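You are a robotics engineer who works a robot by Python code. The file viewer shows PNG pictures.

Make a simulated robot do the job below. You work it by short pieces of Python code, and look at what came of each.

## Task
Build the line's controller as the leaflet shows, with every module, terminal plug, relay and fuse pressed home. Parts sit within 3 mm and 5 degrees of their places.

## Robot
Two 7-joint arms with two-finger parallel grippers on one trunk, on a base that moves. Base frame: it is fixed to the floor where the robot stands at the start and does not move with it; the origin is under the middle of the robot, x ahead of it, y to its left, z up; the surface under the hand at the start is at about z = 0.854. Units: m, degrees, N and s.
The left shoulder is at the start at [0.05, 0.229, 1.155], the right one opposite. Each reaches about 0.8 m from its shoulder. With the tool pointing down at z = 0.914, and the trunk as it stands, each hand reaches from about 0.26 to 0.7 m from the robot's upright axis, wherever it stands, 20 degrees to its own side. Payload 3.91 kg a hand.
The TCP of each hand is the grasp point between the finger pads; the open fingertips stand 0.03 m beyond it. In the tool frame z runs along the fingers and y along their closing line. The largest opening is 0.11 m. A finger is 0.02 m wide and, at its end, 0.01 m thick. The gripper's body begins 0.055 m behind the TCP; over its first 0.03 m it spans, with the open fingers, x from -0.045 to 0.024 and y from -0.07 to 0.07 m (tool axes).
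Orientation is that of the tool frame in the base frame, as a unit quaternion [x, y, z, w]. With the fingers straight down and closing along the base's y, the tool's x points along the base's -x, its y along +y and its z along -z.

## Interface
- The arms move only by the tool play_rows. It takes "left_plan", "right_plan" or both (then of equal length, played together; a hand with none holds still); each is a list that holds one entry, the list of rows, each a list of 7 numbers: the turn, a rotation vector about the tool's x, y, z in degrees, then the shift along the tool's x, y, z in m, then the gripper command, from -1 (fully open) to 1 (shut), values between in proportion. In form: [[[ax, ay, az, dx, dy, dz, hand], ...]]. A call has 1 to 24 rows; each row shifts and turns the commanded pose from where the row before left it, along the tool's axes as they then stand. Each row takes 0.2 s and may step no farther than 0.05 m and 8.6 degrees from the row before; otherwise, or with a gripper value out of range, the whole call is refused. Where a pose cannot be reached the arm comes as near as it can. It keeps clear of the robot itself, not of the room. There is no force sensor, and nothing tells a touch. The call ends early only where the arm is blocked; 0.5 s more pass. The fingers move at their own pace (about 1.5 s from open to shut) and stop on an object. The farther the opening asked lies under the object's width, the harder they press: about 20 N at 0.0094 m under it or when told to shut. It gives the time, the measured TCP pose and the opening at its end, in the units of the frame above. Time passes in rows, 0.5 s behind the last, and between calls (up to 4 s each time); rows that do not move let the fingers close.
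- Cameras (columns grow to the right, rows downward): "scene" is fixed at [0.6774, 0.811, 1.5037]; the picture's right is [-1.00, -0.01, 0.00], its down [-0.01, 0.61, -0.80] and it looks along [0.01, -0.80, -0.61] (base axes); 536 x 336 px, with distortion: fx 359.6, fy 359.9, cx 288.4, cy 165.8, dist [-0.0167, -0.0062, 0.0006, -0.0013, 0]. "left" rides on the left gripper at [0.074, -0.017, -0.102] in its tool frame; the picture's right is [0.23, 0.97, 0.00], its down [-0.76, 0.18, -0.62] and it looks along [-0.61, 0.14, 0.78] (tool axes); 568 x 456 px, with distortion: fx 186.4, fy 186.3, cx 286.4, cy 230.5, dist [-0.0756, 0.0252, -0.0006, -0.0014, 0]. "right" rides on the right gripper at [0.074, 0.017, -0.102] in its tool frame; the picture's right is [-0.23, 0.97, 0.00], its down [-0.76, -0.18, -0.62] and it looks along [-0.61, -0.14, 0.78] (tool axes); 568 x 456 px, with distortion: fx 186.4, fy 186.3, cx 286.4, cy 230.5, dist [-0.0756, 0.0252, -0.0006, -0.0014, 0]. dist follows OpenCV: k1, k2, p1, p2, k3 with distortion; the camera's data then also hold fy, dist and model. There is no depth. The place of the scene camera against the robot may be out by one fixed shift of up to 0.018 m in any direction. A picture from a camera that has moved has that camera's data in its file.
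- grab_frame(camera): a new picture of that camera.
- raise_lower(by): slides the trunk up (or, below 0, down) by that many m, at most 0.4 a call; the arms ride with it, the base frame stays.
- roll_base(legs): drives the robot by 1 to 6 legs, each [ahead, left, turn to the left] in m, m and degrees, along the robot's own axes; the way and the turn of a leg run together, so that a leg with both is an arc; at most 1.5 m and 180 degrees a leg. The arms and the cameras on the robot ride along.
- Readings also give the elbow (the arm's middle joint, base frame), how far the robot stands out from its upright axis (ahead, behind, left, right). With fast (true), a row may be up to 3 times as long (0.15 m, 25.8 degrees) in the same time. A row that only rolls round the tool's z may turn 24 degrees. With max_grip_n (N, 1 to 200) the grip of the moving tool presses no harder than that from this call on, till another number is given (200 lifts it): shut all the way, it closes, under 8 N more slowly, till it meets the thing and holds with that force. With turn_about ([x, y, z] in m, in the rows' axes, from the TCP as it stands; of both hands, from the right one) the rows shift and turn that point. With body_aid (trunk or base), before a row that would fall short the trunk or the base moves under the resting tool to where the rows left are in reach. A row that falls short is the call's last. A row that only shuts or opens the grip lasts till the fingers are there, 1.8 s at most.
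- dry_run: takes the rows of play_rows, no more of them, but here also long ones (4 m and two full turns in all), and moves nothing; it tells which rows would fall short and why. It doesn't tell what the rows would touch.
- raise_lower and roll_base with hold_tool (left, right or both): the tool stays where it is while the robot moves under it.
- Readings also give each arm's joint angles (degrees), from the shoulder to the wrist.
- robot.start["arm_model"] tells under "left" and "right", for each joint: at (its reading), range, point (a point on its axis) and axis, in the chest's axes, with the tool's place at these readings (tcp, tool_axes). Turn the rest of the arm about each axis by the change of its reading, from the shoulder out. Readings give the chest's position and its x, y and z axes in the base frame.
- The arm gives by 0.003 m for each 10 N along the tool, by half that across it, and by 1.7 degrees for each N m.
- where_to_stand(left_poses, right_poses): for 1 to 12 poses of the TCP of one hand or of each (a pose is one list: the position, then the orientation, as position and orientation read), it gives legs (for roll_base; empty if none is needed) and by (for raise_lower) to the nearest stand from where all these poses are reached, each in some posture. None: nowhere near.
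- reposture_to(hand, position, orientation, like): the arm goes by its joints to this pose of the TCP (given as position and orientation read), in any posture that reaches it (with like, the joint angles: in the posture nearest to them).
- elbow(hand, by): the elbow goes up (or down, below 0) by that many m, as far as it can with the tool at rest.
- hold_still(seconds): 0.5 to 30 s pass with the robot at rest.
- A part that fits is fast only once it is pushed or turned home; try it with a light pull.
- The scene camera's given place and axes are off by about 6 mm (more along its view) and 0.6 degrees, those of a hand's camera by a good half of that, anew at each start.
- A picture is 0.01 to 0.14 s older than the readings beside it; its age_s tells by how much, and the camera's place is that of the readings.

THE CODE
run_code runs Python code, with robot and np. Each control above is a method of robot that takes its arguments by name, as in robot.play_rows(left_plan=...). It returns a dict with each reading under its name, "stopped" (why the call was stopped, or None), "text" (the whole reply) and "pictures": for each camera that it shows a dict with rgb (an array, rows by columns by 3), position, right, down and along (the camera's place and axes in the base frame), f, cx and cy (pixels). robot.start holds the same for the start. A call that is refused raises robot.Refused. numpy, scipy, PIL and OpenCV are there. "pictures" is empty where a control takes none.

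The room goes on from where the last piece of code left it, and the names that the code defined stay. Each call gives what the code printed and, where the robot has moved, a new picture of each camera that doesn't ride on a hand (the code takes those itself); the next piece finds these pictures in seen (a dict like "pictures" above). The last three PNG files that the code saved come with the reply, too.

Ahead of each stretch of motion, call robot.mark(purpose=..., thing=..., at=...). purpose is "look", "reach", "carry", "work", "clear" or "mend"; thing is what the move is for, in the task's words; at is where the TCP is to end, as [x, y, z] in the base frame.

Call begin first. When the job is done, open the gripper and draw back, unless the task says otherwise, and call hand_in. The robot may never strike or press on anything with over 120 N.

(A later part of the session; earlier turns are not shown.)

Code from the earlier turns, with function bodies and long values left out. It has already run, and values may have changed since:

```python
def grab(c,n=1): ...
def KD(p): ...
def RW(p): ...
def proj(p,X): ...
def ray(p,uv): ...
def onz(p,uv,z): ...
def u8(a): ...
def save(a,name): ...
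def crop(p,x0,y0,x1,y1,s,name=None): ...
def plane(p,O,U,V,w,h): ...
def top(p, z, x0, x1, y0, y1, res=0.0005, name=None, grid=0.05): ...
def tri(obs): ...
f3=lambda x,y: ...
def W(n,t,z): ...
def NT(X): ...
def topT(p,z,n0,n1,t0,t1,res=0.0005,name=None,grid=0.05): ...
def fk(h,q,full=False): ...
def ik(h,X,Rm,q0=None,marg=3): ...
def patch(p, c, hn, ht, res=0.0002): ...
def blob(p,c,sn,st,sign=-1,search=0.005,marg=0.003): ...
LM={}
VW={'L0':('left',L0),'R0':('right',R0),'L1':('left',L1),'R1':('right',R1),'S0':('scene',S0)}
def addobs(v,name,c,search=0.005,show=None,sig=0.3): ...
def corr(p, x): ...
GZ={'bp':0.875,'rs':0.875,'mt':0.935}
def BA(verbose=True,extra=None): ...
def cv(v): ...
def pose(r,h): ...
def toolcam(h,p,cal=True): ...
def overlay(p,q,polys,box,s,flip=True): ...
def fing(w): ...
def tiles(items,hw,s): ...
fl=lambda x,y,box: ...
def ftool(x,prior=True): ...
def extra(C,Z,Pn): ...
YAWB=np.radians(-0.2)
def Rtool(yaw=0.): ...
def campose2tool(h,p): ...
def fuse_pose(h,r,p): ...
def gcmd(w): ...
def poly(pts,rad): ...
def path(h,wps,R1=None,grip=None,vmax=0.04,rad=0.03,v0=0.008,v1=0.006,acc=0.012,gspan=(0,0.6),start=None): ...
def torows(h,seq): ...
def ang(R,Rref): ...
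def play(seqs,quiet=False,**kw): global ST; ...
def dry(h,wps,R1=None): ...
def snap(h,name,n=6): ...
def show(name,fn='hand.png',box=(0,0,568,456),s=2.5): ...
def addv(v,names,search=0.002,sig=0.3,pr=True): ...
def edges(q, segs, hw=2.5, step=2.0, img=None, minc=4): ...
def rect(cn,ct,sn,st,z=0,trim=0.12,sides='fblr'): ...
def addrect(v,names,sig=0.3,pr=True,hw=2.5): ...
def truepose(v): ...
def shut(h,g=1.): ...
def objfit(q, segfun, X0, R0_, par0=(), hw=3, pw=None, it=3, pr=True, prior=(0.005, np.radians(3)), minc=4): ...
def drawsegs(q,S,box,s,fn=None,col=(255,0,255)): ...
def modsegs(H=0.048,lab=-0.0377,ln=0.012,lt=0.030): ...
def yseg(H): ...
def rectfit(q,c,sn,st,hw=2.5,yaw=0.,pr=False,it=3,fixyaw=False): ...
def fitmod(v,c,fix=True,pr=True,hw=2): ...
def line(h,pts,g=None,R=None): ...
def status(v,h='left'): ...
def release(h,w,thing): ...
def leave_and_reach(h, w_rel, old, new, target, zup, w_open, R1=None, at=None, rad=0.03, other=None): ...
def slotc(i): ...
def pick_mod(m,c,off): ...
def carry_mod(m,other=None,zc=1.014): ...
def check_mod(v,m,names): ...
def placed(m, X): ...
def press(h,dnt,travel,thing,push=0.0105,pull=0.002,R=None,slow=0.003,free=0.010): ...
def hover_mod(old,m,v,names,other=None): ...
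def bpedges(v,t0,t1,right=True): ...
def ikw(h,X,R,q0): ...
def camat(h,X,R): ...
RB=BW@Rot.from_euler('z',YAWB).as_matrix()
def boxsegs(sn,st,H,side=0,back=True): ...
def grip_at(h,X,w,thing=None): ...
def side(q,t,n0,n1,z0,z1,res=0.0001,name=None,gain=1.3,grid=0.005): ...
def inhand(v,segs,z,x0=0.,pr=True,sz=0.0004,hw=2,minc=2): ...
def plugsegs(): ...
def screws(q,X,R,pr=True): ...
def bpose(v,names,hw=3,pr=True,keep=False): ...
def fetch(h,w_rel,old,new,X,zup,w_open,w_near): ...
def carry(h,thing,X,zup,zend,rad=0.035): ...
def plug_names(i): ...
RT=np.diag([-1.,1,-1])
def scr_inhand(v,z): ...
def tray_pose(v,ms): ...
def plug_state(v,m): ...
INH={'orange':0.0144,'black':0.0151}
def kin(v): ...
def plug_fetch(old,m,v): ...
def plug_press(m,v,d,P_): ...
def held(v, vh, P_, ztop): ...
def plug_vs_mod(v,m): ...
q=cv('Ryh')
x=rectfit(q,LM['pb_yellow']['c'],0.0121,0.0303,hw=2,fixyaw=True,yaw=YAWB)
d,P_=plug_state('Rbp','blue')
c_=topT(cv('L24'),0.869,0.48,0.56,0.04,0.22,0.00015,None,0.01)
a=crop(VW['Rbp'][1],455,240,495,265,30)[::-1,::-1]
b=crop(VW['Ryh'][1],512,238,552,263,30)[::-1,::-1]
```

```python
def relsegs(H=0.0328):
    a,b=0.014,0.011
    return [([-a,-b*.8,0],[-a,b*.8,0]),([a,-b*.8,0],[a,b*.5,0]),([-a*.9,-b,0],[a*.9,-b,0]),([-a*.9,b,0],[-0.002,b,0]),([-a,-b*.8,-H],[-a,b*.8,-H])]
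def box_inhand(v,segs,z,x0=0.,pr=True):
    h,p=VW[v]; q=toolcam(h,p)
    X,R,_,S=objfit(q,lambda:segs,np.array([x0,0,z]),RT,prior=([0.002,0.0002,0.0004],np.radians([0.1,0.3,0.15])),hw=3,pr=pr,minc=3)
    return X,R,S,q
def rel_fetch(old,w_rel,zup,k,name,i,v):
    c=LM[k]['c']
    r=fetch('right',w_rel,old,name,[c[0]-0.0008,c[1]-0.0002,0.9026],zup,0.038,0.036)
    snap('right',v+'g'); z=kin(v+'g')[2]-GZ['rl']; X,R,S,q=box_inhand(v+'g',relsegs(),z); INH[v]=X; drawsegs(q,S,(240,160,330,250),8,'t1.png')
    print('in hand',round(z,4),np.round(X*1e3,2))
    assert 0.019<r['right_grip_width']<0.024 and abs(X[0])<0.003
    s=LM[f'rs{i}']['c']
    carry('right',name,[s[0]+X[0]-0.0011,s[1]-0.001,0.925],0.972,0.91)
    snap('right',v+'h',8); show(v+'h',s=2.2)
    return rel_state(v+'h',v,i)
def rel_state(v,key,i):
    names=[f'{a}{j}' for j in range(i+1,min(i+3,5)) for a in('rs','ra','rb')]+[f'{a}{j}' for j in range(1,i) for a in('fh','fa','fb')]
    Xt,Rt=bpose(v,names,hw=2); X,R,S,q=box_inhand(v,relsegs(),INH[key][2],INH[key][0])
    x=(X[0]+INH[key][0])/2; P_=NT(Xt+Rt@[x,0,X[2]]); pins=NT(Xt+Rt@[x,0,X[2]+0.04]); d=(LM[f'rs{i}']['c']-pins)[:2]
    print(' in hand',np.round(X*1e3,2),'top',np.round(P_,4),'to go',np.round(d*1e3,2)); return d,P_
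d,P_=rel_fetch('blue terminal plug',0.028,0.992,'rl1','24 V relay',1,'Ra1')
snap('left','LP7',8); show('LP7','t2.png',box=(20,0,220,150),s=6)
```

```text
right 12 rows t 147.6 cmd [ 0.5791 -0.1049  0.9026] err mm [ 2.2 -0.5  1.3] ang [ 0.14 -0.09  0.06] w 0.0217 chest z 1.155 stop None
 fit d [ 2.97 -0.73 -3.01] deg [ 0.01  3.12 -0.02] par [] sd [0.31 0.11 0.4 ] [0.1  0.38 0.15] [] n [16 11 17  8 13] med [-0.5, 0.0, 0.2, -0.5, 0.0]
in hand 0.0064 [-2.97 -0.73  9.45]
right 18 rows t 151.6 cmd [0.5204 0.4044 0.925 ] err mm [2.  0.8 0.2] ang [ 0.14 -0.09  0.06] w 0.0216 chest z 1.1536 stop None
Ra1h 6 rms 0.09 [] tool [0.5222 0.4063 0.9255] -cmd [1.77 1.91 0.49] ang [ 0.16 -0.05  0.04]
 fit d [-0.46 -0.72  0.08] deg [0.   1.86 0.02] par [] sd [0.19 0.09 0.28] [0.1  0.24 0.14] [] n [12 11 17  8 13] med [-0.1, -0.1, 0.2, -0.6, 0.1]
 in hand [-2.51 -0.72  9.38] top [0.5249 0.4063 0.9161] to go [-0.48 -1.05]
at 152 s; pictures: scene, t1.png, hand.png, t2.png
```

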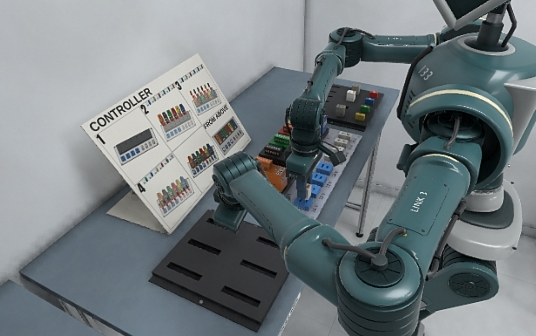

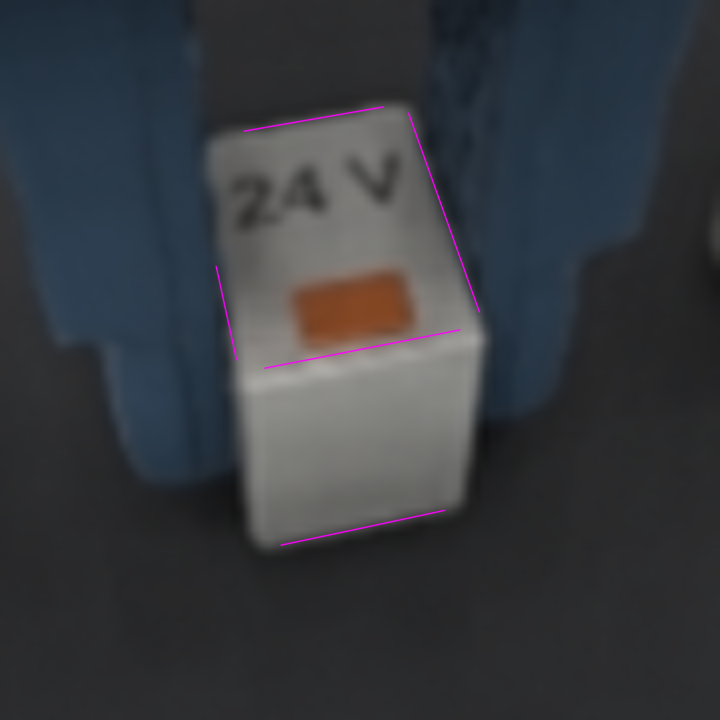

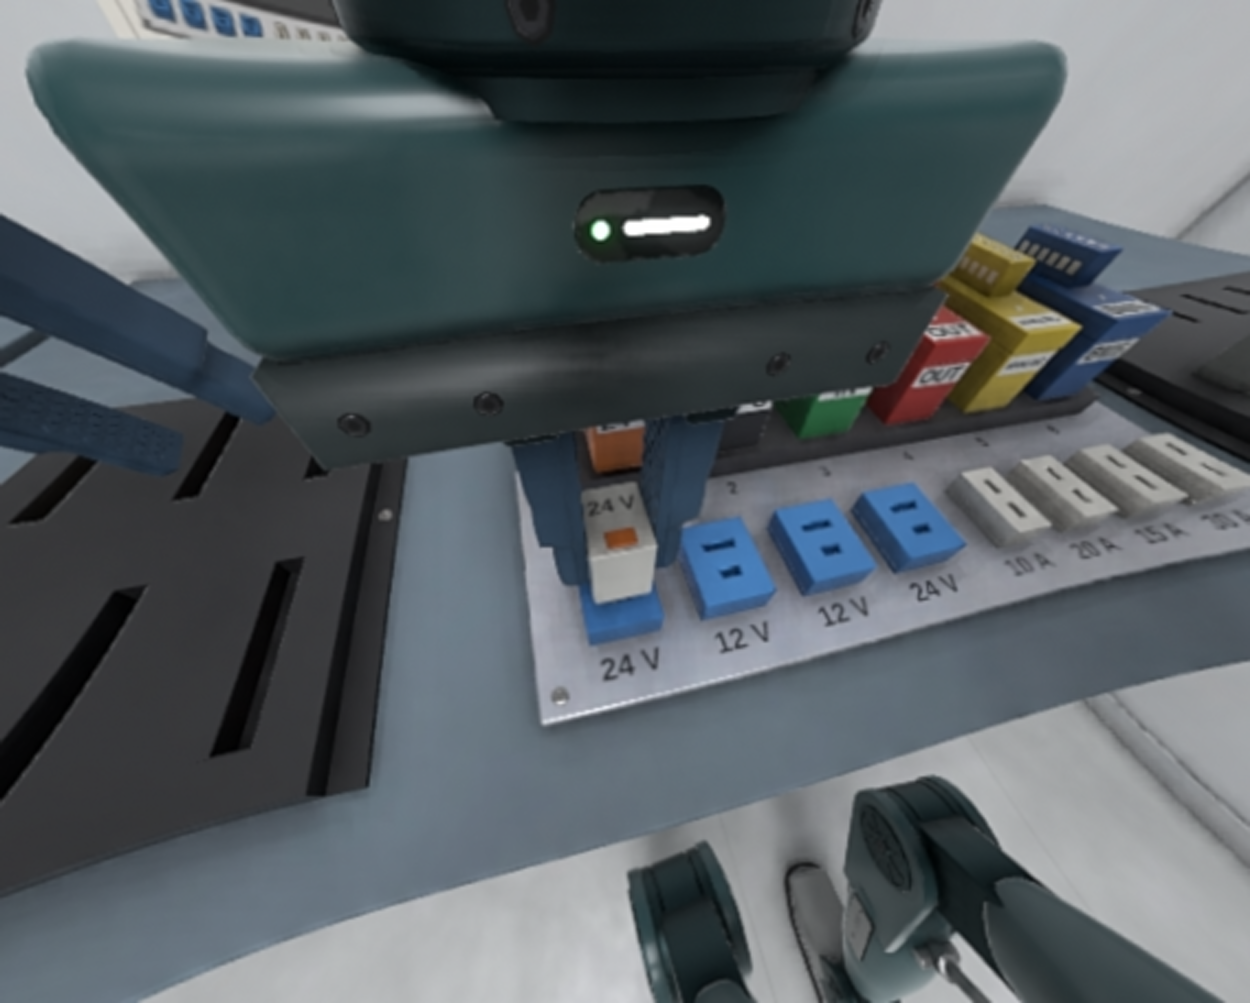

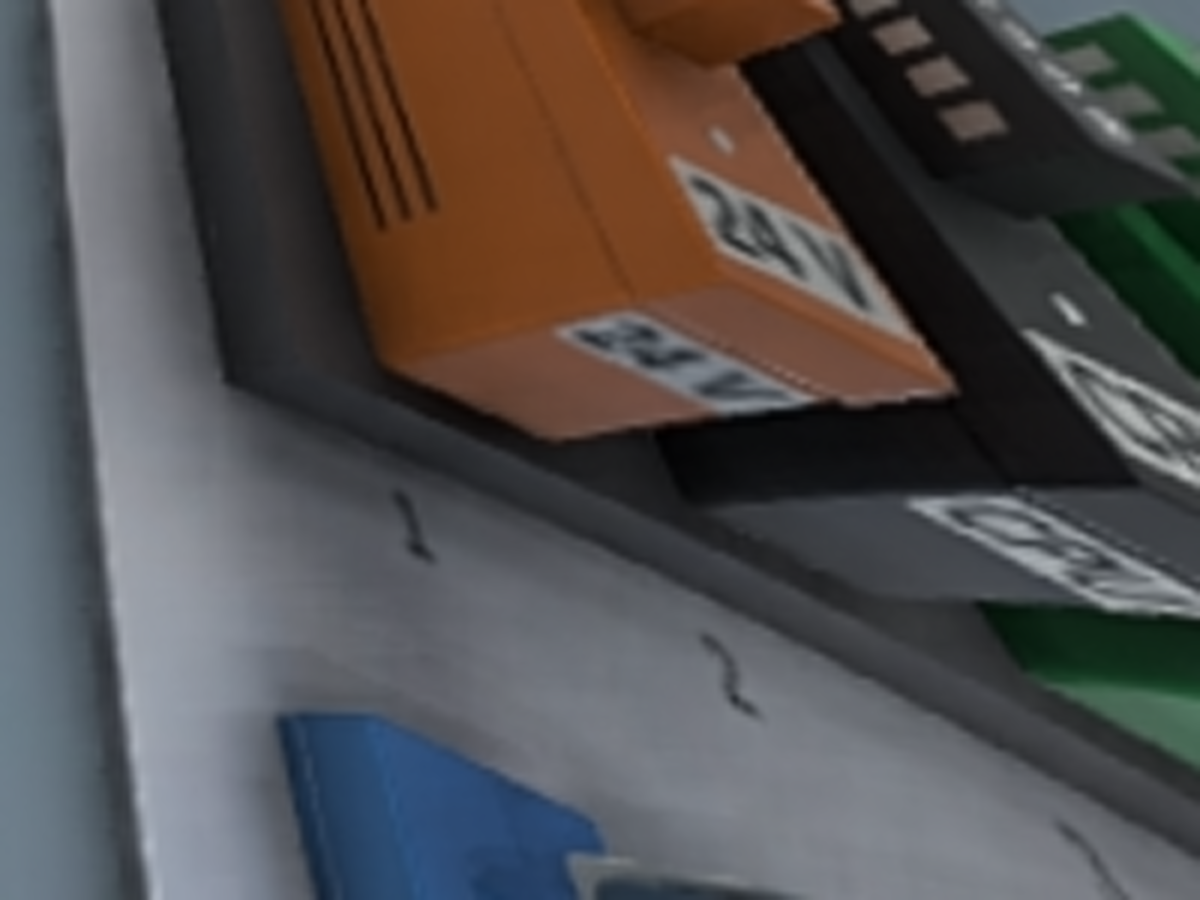

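```python
def colblob(q,X,R,sn,st,score,marg=0.003):
    res=0.0001; c=np.zeros(2)
    for it in range(3):
        ns=c[0]+np.arange(-sn/2-marg,sn/2+marg,res); ts=c[1]+np.arange(-st/2-marg,st/2+marg,res)
        a=plane(q,X+R@[ns[0],ts[0],0],R@[0,res,0],R@[res,0,0],len(ts),len(ns)); g=score(a)
        bg=np.median(np.r_[g[0],g[-1],g[:,0],g[:,-1]]); w=np.clip(((g-bg)/(np.percentile(g,95)-bg)-0.3)/0.4,0,1)
        c=np.array([w.sum(1)@ns,w.sum(0)@ts])/w.sum()
    return c,w.sum()*res*res
orange=lambda a:(a[...,0]-a[...,2])/(a.sum(2)+30)
for k in('rl0','rl1','rl2','rl3'):
    ob=[]
    for v in('R0','R1','R3','Rbh','Ryh','L24','Rrh'):
        q=cv(v); X=W(*LM[k]['c'])+RB@[-0.009,0,0.001]; uv=proj(q,X)
        if not(10<uv[0]<558 and 10<uv[1]<446): continue
        c,ar=colblob(q,X,RB,0.006,0.010,orange)
        if 30e-6<ar<90e-6: ob.append((q,proj(q,X+RB@[*c,0])))
    X,e=tri(ob); print(k,len(ob),np.round((NT(X)-LM[k]['c'])*1e3,2),np.abs(e).max())
bpose('Ra1g',['fu_yellow','fu_green','fu_blue','rl2'],hw=3)
q=cv('Ra1g')
for k in('rl0','rl1','rl2'): print(k,np.round(colblob(q,W(*LM[k]['c'])+RB@[-0.009,0,0.001],RB,0.006,0.010,orange)[0]*1e3,2))
topT(q,GZ['rl'],0.55,0.61,-0.19,-0.02,0.00011,'t1.png',0.01); show('Ra1g',s=2.2)
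```

```text
rl0 7 [-8.36  0.08  0.65] 2.16
rl1 5 [-8.54 -0.15  0.76] 1.16
rl2 4 [-8.6  -0.08  1.06] 0.95
rl3 3 [-8.76 -0.12  1.41] 0.36
Ra1g 4 rms 0.13 [] tool [ 0.5803 -0.1046  0.9036] -cmd [1.22 0.26 0.97] ang [ 0.07 -0.04 -0.02]
rl0 [0.67 0.24]
rl1 [ 0.81 -0.39]
rl2 [ 0.35 -0.26]
at 152 s; pictures: t1.png, hand.png
```

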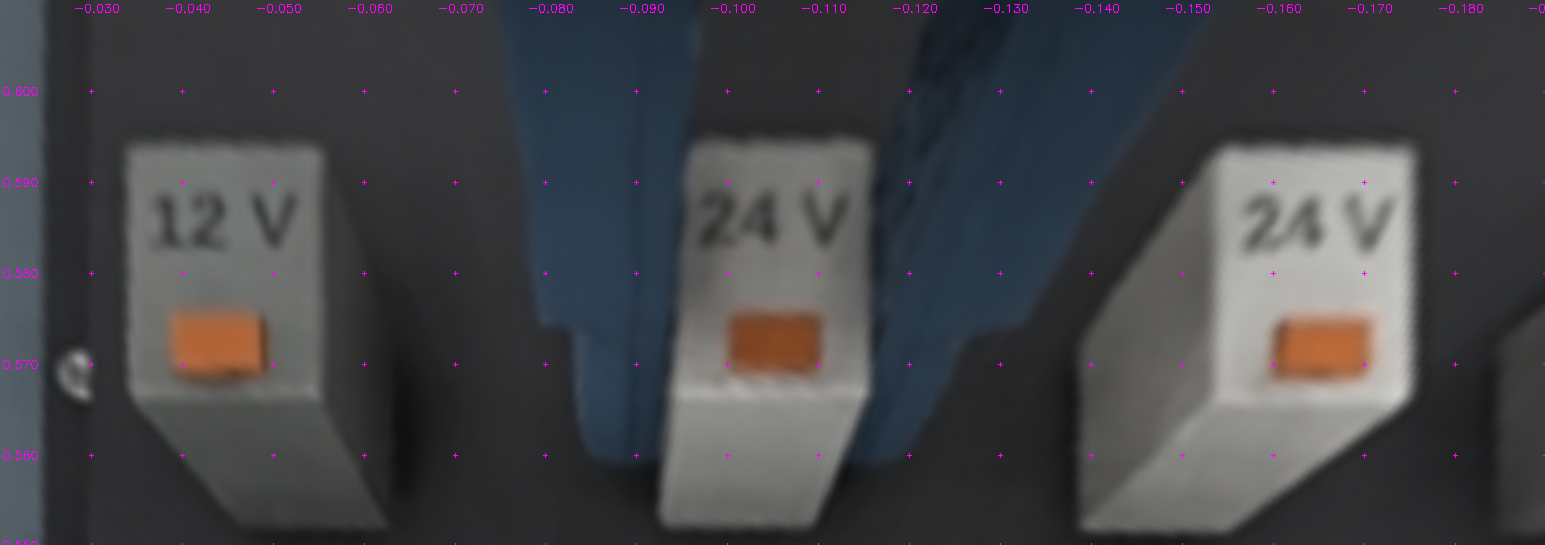

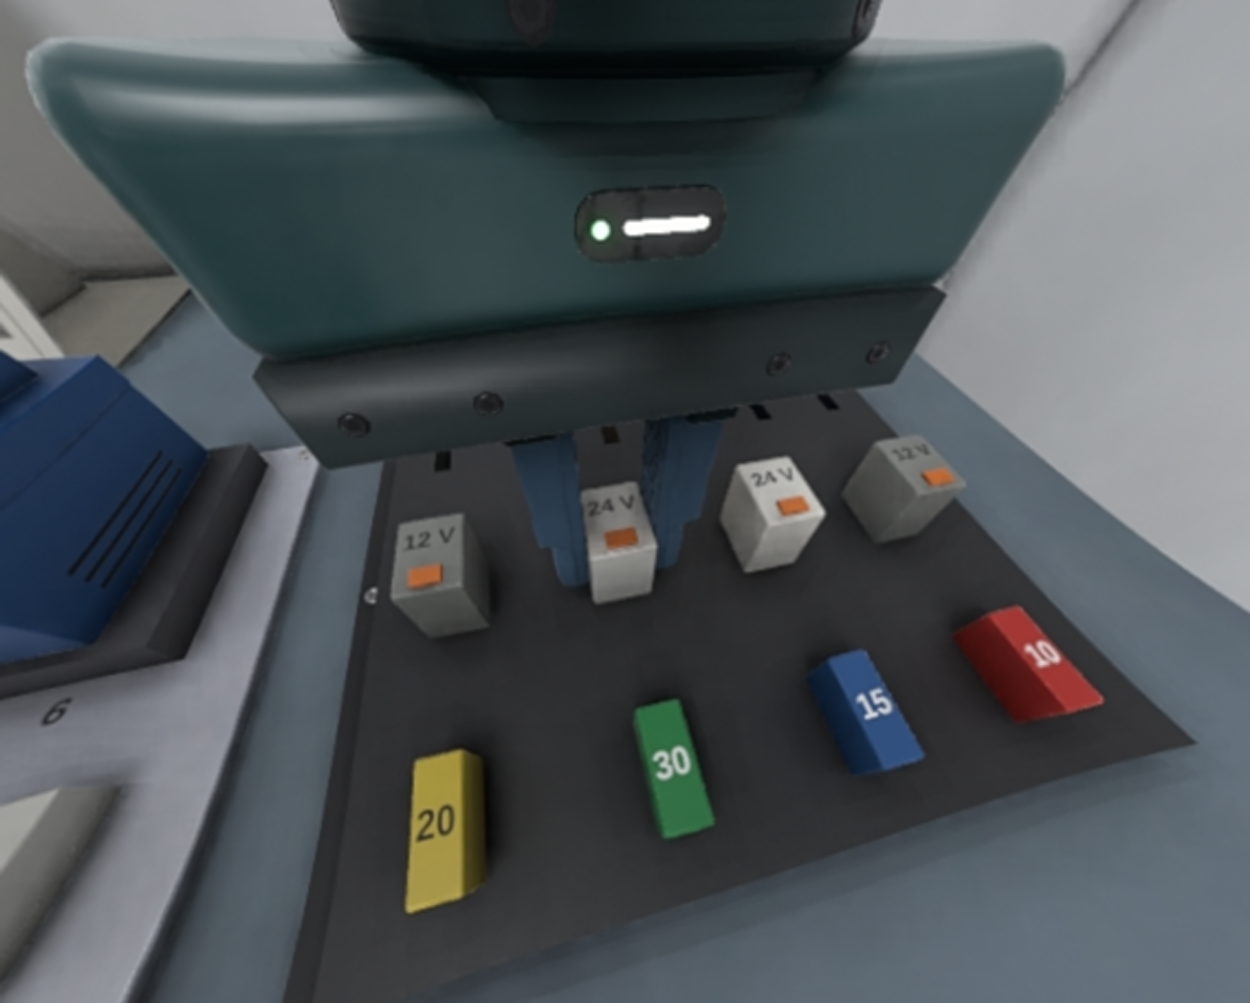

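```python
def flag_inhand(v,z):
    h,p=VW[v]; q=toolcam(h,p); c,ar=colblob(q,np.array([0.0085,0,z-0.001]),RT,0.006,0.010,orange); return -c[0],c[1]
for v in('Ra1g','Ra1h'): print(v,np.round(np.array(flag_inhand(v,0.0069))*1e3,2))
FX0=flag_inhand('Ra1g',0.0069)[0]-0.0001
def rel_state(v,key,i):
    names=[f'{a}{j}' for j in range(i+1,min(i+3,5)) for a in('rs','ra','rb')]+[f'{a}{j}' for j in range(1,i) for a in('fh','fa','fb')]
    Xt,Rt=bpose(v,names,hw=2); z=INH[key]; x,y=flag_inhand(v,z); x-=FX0
    P_=NT(Xt+Rt@[x,0,z]); pins=NT(Xt+Rt@[x,0,z+0.04]); d=(LM[f'rs{i}']['c']-pins)[:2]
    print(' in hand',np.round(np.array([x,y,z])*1e3,2),'top',np.round(P_,4),'to go',np.round(d*1e3,2)); return d,P_
INH['Ra1']=0.0069; d,P_=rel_state('Ra1h','Ra1',1)
ZREL=0.9038
press('right',d,P_[2]-ZREL,'24 V relay',push=0.009,pull=0.002)
snap('right','Ra1p',8); status('Ra1p','right'); show('Ra1p',box=(150,100,450,290),s=4); d,P_=rel_state('Ra1p','Ra1',1); print(held('Ra1p','Ra1h',P_,ZREL))
snap('left','LP8',8); show('LP8','t2.png',box=(60,0,200,60),s=8)
```

```text
Ra1g [ 0.09 -0.44]
Ra1h [ 0.02 -0.39]
Ra1h 6 rms 0.09 [] tool [0.5222 0.4063 0.9255] -cmd [1.77 1.91 0.49] ang [ 0.16 -0.05  0.04]
 in hand [ 0.03 -0.39  6.9 ] top [0.5221 0.4063 0.9186] to go [ 2.3  -1.04]
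right 12 rows t 154.2 cmd [0.5227 0.4033 0.9122] err mm [ 1.6  1.9 -1.5] ang [0.22 0.05 0.06] w 0.0214 chest z 1.1532 stop None
Ra1p cam err [ 0.8  3.3 -2.9] tcp err [ 1.6  1.9 -1.5] ang [0.25 0.02 0.09]
Ra1p 6 rms 0.11 [] tool [0.524  0.4056 0.91  ] -cmd [ 1.29  2.27 -2.21] ang [ 0.22 -0.01  0.07]
 in hand [ 0.   -0.44  6.9 ] top [0.524  0.4056 0.9031] to go [ 0.48 -0.41]
  pull taken mm 2.69 over seat mm -0.69
True
at 154 s; pictures: scene, hand.png, t2.png
```

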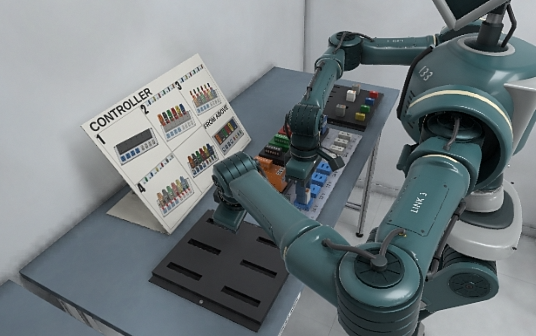

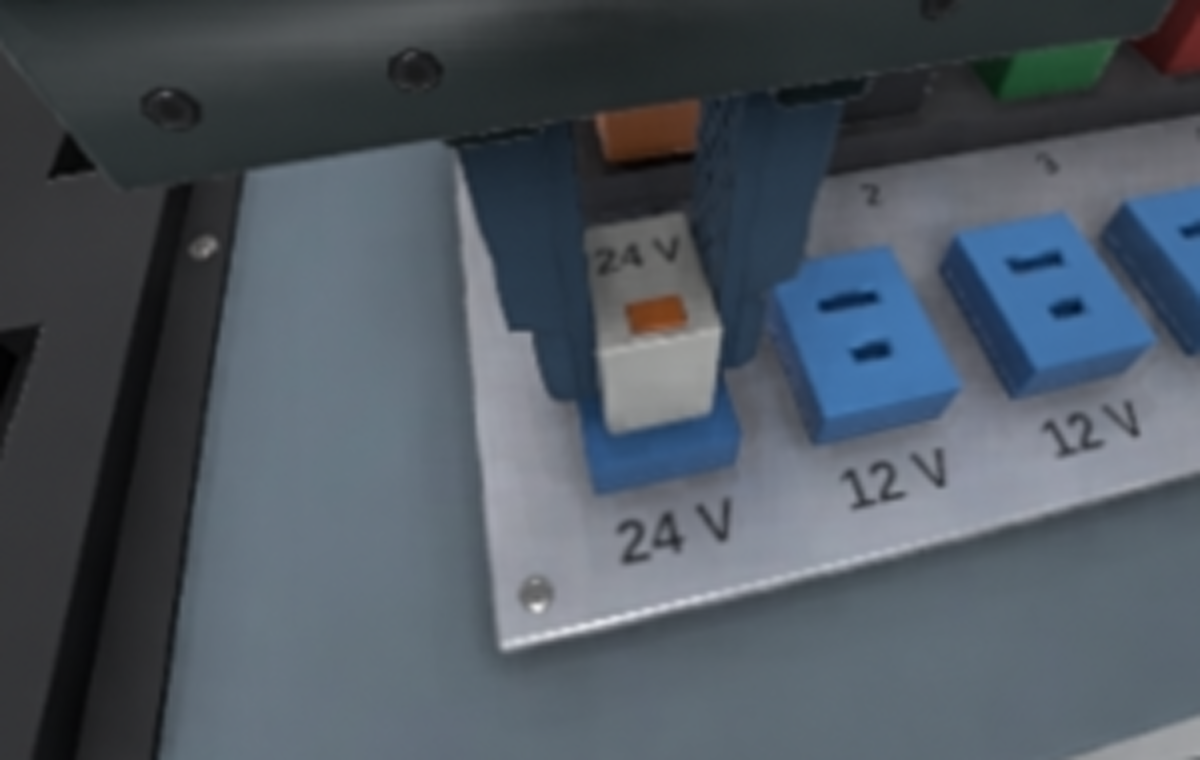

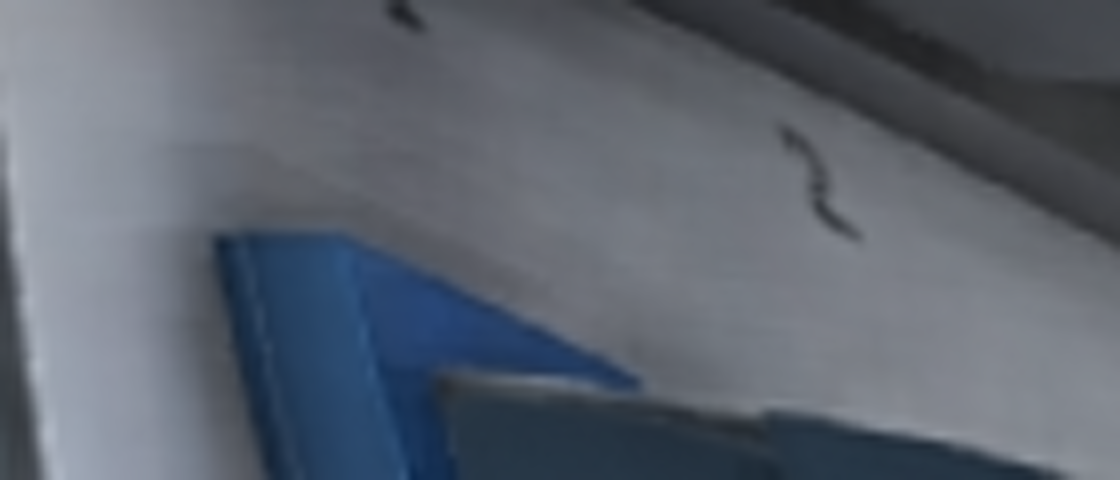

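```python
ZREL=0.9033
def rel_fetch(old,k,name,i,v,names,w_rel=0.036,zup=0.962):
    c=LM[k]['c']
    r=fetch('right',w_rel,old,name,[c[0]-0.001,c[1]-0.0003,0.9026],zup,0.038,0.036)
    snap('right',v+'g'); Xg,Rg=bpose(v+'g',names); z=(kin(v+'g')[2]+Xg[2])/2-GZ['rl']; INH[v]=z; x=flag_inhand(v+'g',z)[0]-FX0
    print('in hand x,z',round(x*1e3,2),round(z*1e3,2),'by tray',np.round((W(*c)-Xg)@Rg*1e3,2)); show(v+'g','t1.png',box=(150,100,450,290),s=3)
    assert 0.019<r['right_grip_width']<0.024 and abs(x)<0.003
    s=LM[f'rs{i}']['c']
    carry('right',name,[s[0]+x-0.0015,s[1]-0.0017,0.925],0.972,0.91)
    snap('right',v+'h',8); show(v+'h',s=2.2)
    return rel_state(v+'h',v,i)
def rel_press(v,i,name,d,P_):
    assert abs(d).max()<0.003
    press('right',d,P_[2]-ZREL,name,push=0.009,pull=0.002)
    snap('right',v+'p',8); status(v+'p','right'); show(v+'p','t2.png',box=(150,100,450,290),s=3.5); d,P_=rel_state(v+'p',v,i); return held(v+'p',v+'h',P_,ZREL)
d,P_=rel_fetch('24 V relay','rl0','12 V relay',2,'Ra2',['fu_yellow','fu_green','fu_blue','rl2'])
```

```text
right 17 rows t 159.1 cmd [ 0.5787 -0.045   0.9026] err mm [1.9 1.4 0.7] ang [-0.   -0.    0.06] w 0.0216 chest z 1.157 stop None
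Ra2g 4 rms 0.09 [] tool [ 0.5794 -0.0434  0.9037] -cmd [0.64 1.6  1.06] ang [-0.06  0.06 -0.01]
in hand x,z -0.13 6.51 by tray [-0.36 -1.3   6.96]
right 15 rows t 162.6 cmd [0.5226 0.3538 0.925 ] err mm [ 1.4 -0.   1.5] ang [-0.   -0.    0.06] w 0.0215 chest z 1.1535 stop None
Ra2h 9 rms 0.17 [] tool [0.5237 0.356  0.9261] -cmd [1.11 2.19 1.11] ang [0.04 0.04 0.11]
 in hand [-0.3  -0.3   6.51] top [0.524  0.356  0.9196] to go [ 0.26 -0.52]
at 163 s; pictures: scene, t1.png, hand.png
```

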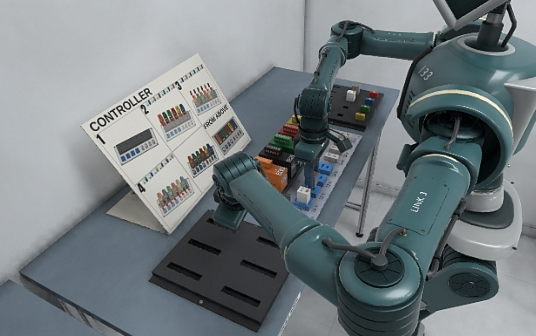

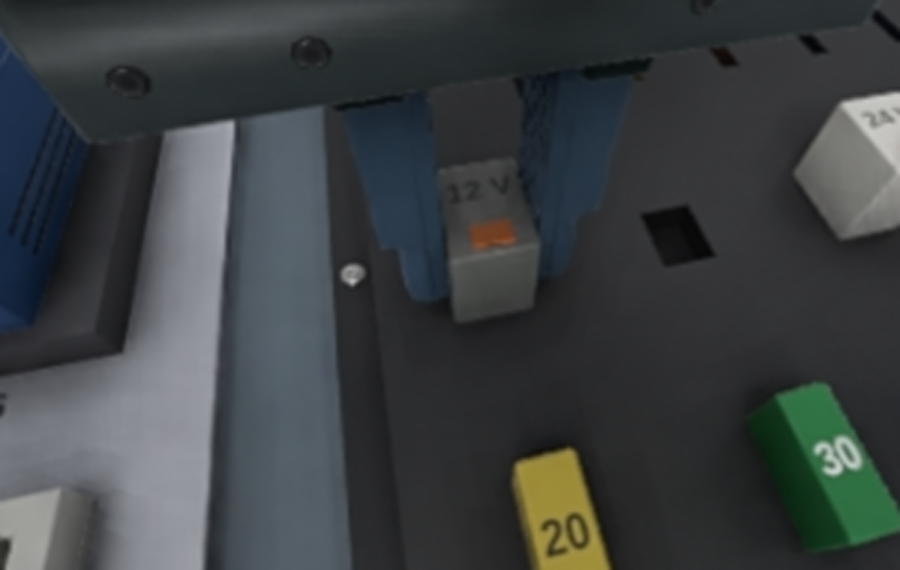

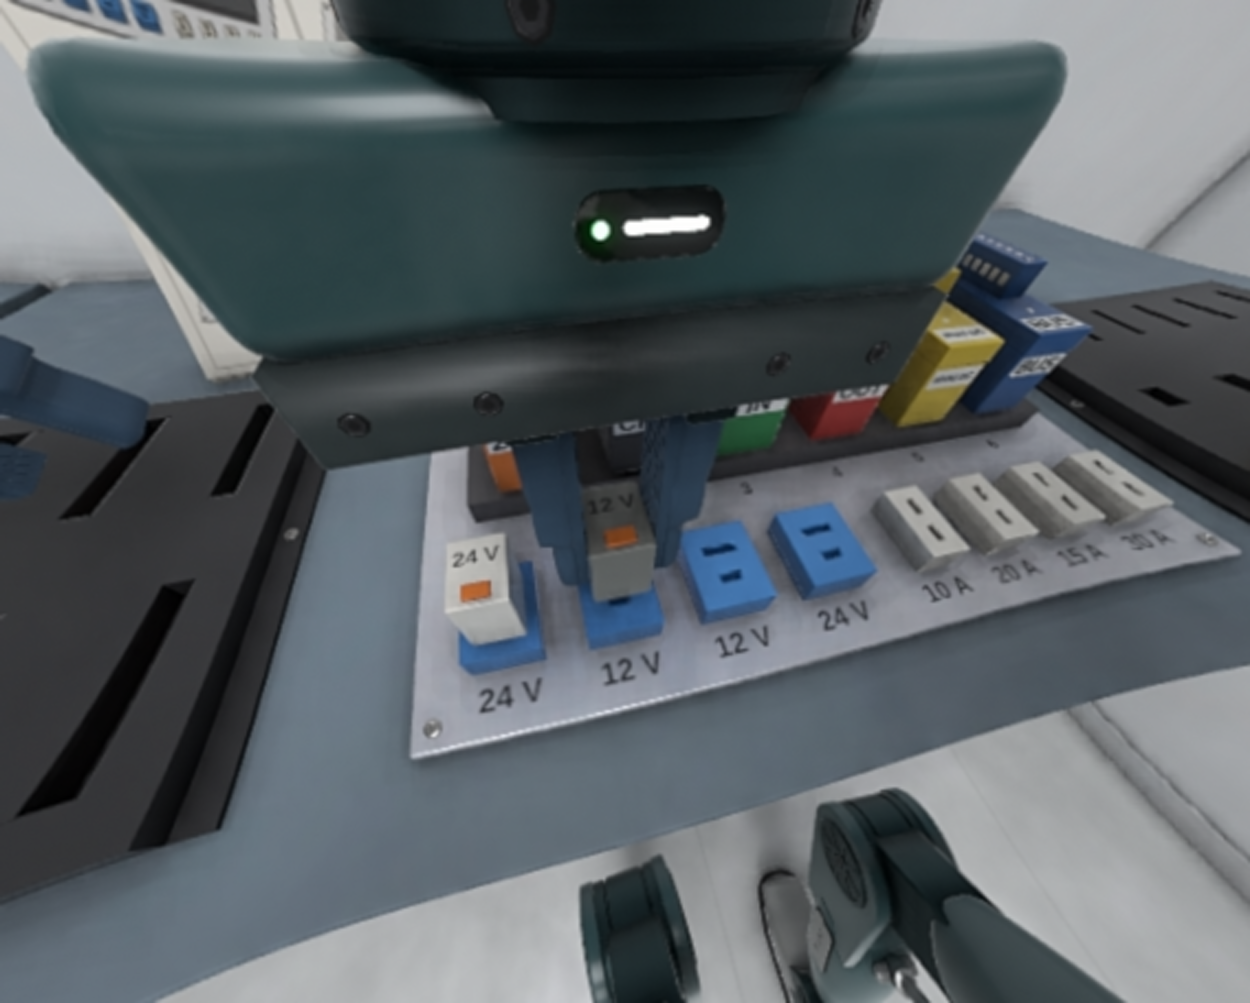

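```python
INH['Ra2']=0.0069; d,P_=rel_state('Ra2h','Ra2',2)
assert rel_press('Ra2',2,'12 V relay',d,P_)
d,P_=rel_fetch('12 V relay','rl3','12 V relay',3,'Ra3',['fu_red','fu_green','fu_blue','rl2'])
```

```text
Ra2h 9 rms 0.17 [] tool [0.5237 0.356  0.9261] -cmd [1.11 2.19 1.11] ang [0.04 0.04 0.11]
 in hand [-0.54 -0.36  6.9 ] top [0.5242 0.356  0.9192] to go [ 0.01 -0.52]
right 12 rows t 165.2 cmd [0.5226 0.3533 0.9111] err mm [ 1.7  1.3 -0.3] ang [ 0.2   0.16 -0.05] w 0.0215 chest z 1.1552 stop None
Ra2p cam err [ 0.1  1.8 -0.9] tcp err [ 1.7  1.3 -0.3] ang [0.19 0.09 0.05]
Ra2p 9 rms 0.16 [] tool [0.5231 0.3558 0.9103] -cmd [ 0.51  2.56 -0.78] ang [0.18 0.07 0.15]
 in hand [-0.55 -0.36  6.9 ] top [0.5236 0.3558 0.9034] to go [ 0.61 -0.49]
  pull taken mm 1.9 over seat mm 0.1
right 20 rows t 170.7 cmd [ 0.5784 -0.2245  0.9026] err mm [1.7 0.  2. ] ang [0.09 0.14 0.06] w 0.0209 chest z 1.158 stop None
Ra3g 3 rms 0.05 [] tool [ 0.5787 -0.2242  0.9042] -cmd [0.25 0.38 1.63] ang [0.05 0.11 0.1 ]
in hand x,z -0.52 7.23 by tray [-0.76 -0.08  7.53]
right 18 rows t 174.7 cmd [0.522  0.3039 0.925 ] err mm [-0.6  0.6  1.4] ang [0.18 0.27 0.06] w 0.021 chest z 1.1581 stop None
Ra3h 9 rms 0.18 [] tool [0.5226 0.3047 0.926 ] -cmd [0.56 0.77 0.99] ang [0.17 0.24 0.25]
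 in hand [-0.59 -0.44  7.23] top [0.5231 0.3047 0.9188] to go [1.08 0.78]
at 175 s; pictures: scene, t2.png, t1.png, hand.png
```

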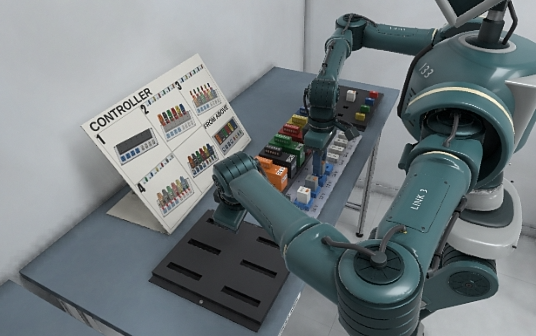

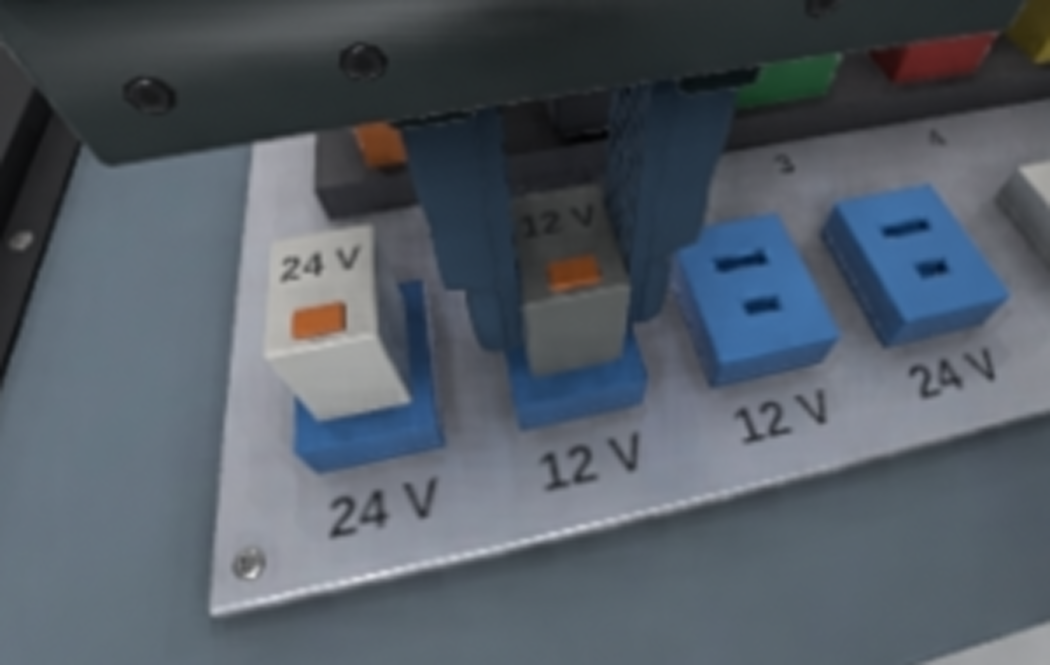

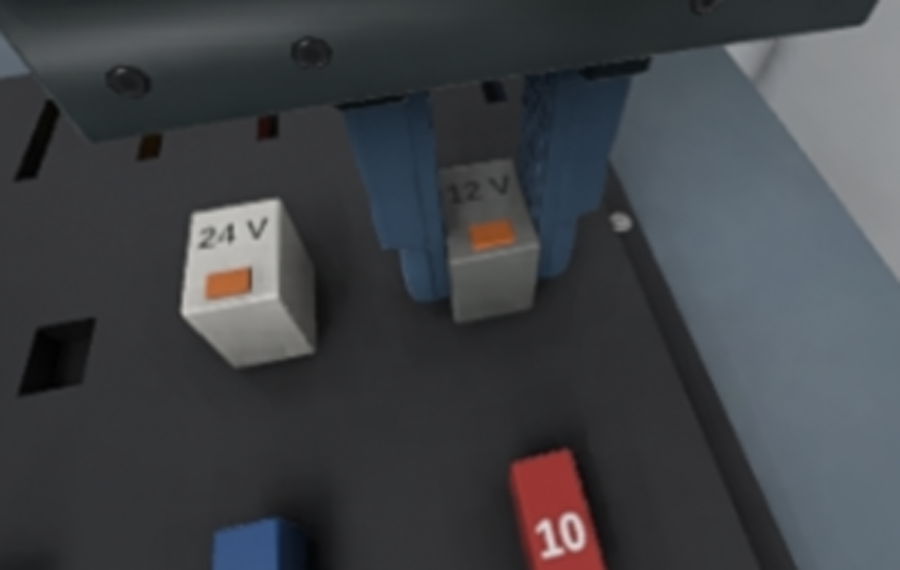

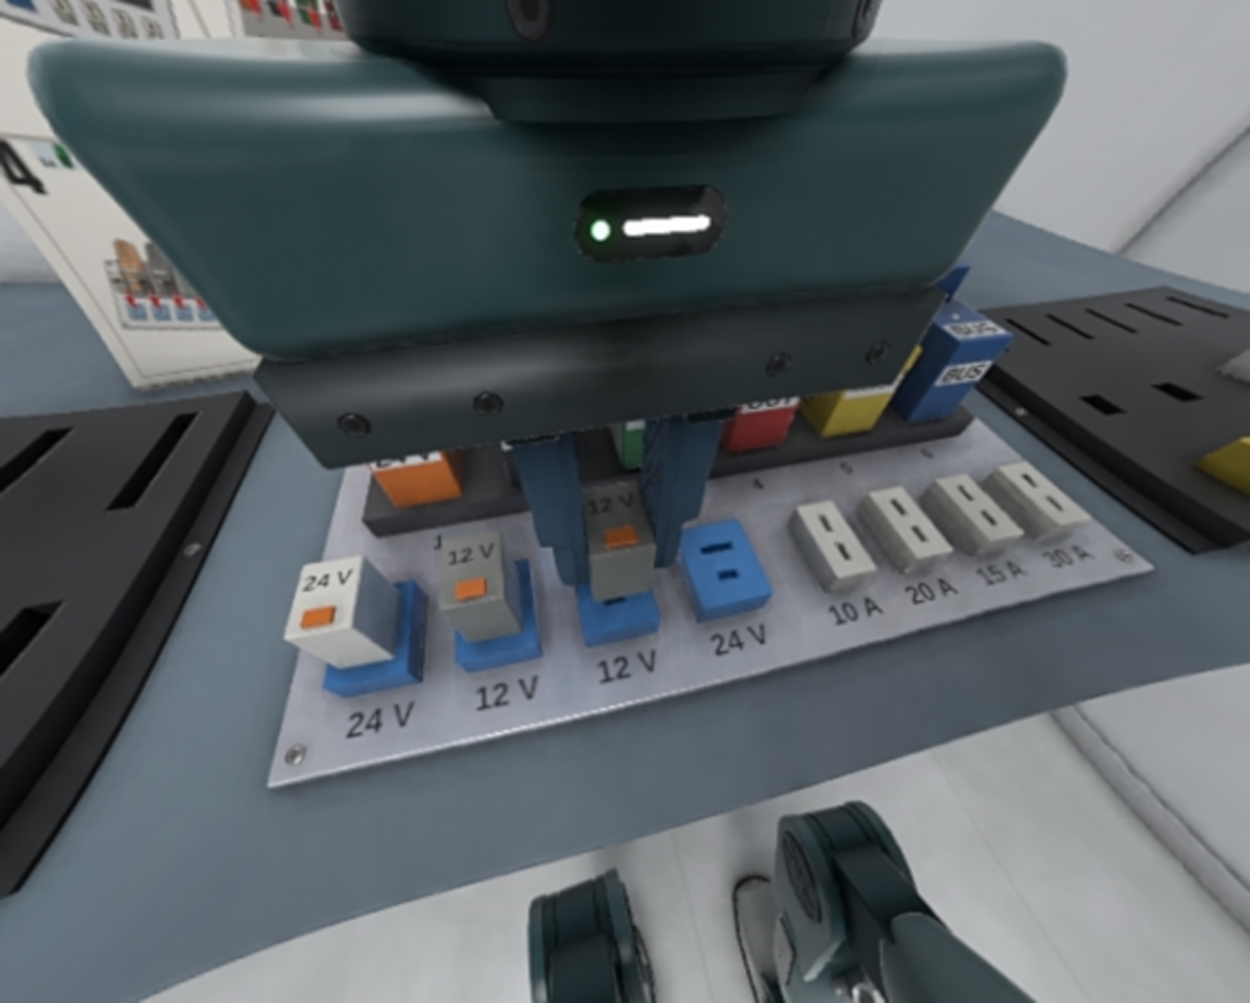

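```python
assert rel_press('Ra3',3,'12 V relay',d+[-0.0003,0.0003],P_)
d,P_=rel_fetch('12 V relay','rl2','24 V relay',4,'Ra4',['fu_red','fu_green','fu_blue','fu_yellow'])
```

```text
right 12 rows t 177.4 cmd [0.5228 0.305  0.9115] err mm [ 0.8 -0.  -0.9] ang [-0.05  0.22  0.17] w 0.021 chest z 1.1576 stop None
Ra3p cam err [ 0.   1.7 -2.3] tcp err [ 0.8 -0.  -0.9] ang [0.01 0.21 0.19]
Ra3p 9 rms 0.15 [] tool [0.5235 0.306  0.9104] -cmd [ 0.67  1.01 -1.12] ang [-0.07  0.18  0.22]
 in hand [-0.96 -0.53  7.23] top [0.5244 0.306  0.9032] to go [-0.23 -0.34]
  pull taken mm 2.11 over seat mm -0.11
right 17 rows t 182.9 cmd [ 0.5786 -0.1648  0.9026] err mm [ 0.9 -1.4  2. ] ang [ 0.11  0.02 -0.3 ] w 0.0208 chest z 1.1578 stop None
Ra4g 3 rms 0.04 [] tool [ 0.5793 -0.1651  0.9042] -cmd [ 0.64 -0.32  1.59] ang [ 0.04 -0.06 -0.26]
in hand x,z -0.1 7.19 by tray [-0.35  0.61  7.49]
right 16 rows t 187.1 cmd [0.5224 0.2539 0.925 ] err mm [1.4 0.5 1.2] ang [ 0.14 -0.09 -0.3 ] w 0.021 chest z 1.1609 stop None
Ra4h 9 rms 0.13 [] tool [0.5241 0.2548 0.926 ] -cmd [1.69 0.95 0.99] ang [ 0.08 -0.1  -0.3 ]
 in hand [-0.2  -0.59  7.19] top [0.5243 0.2548 0.9188] to go [-0.38  0.68]
at 187 s; pictures: scene, t2.png, t1.png, hand.png
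```

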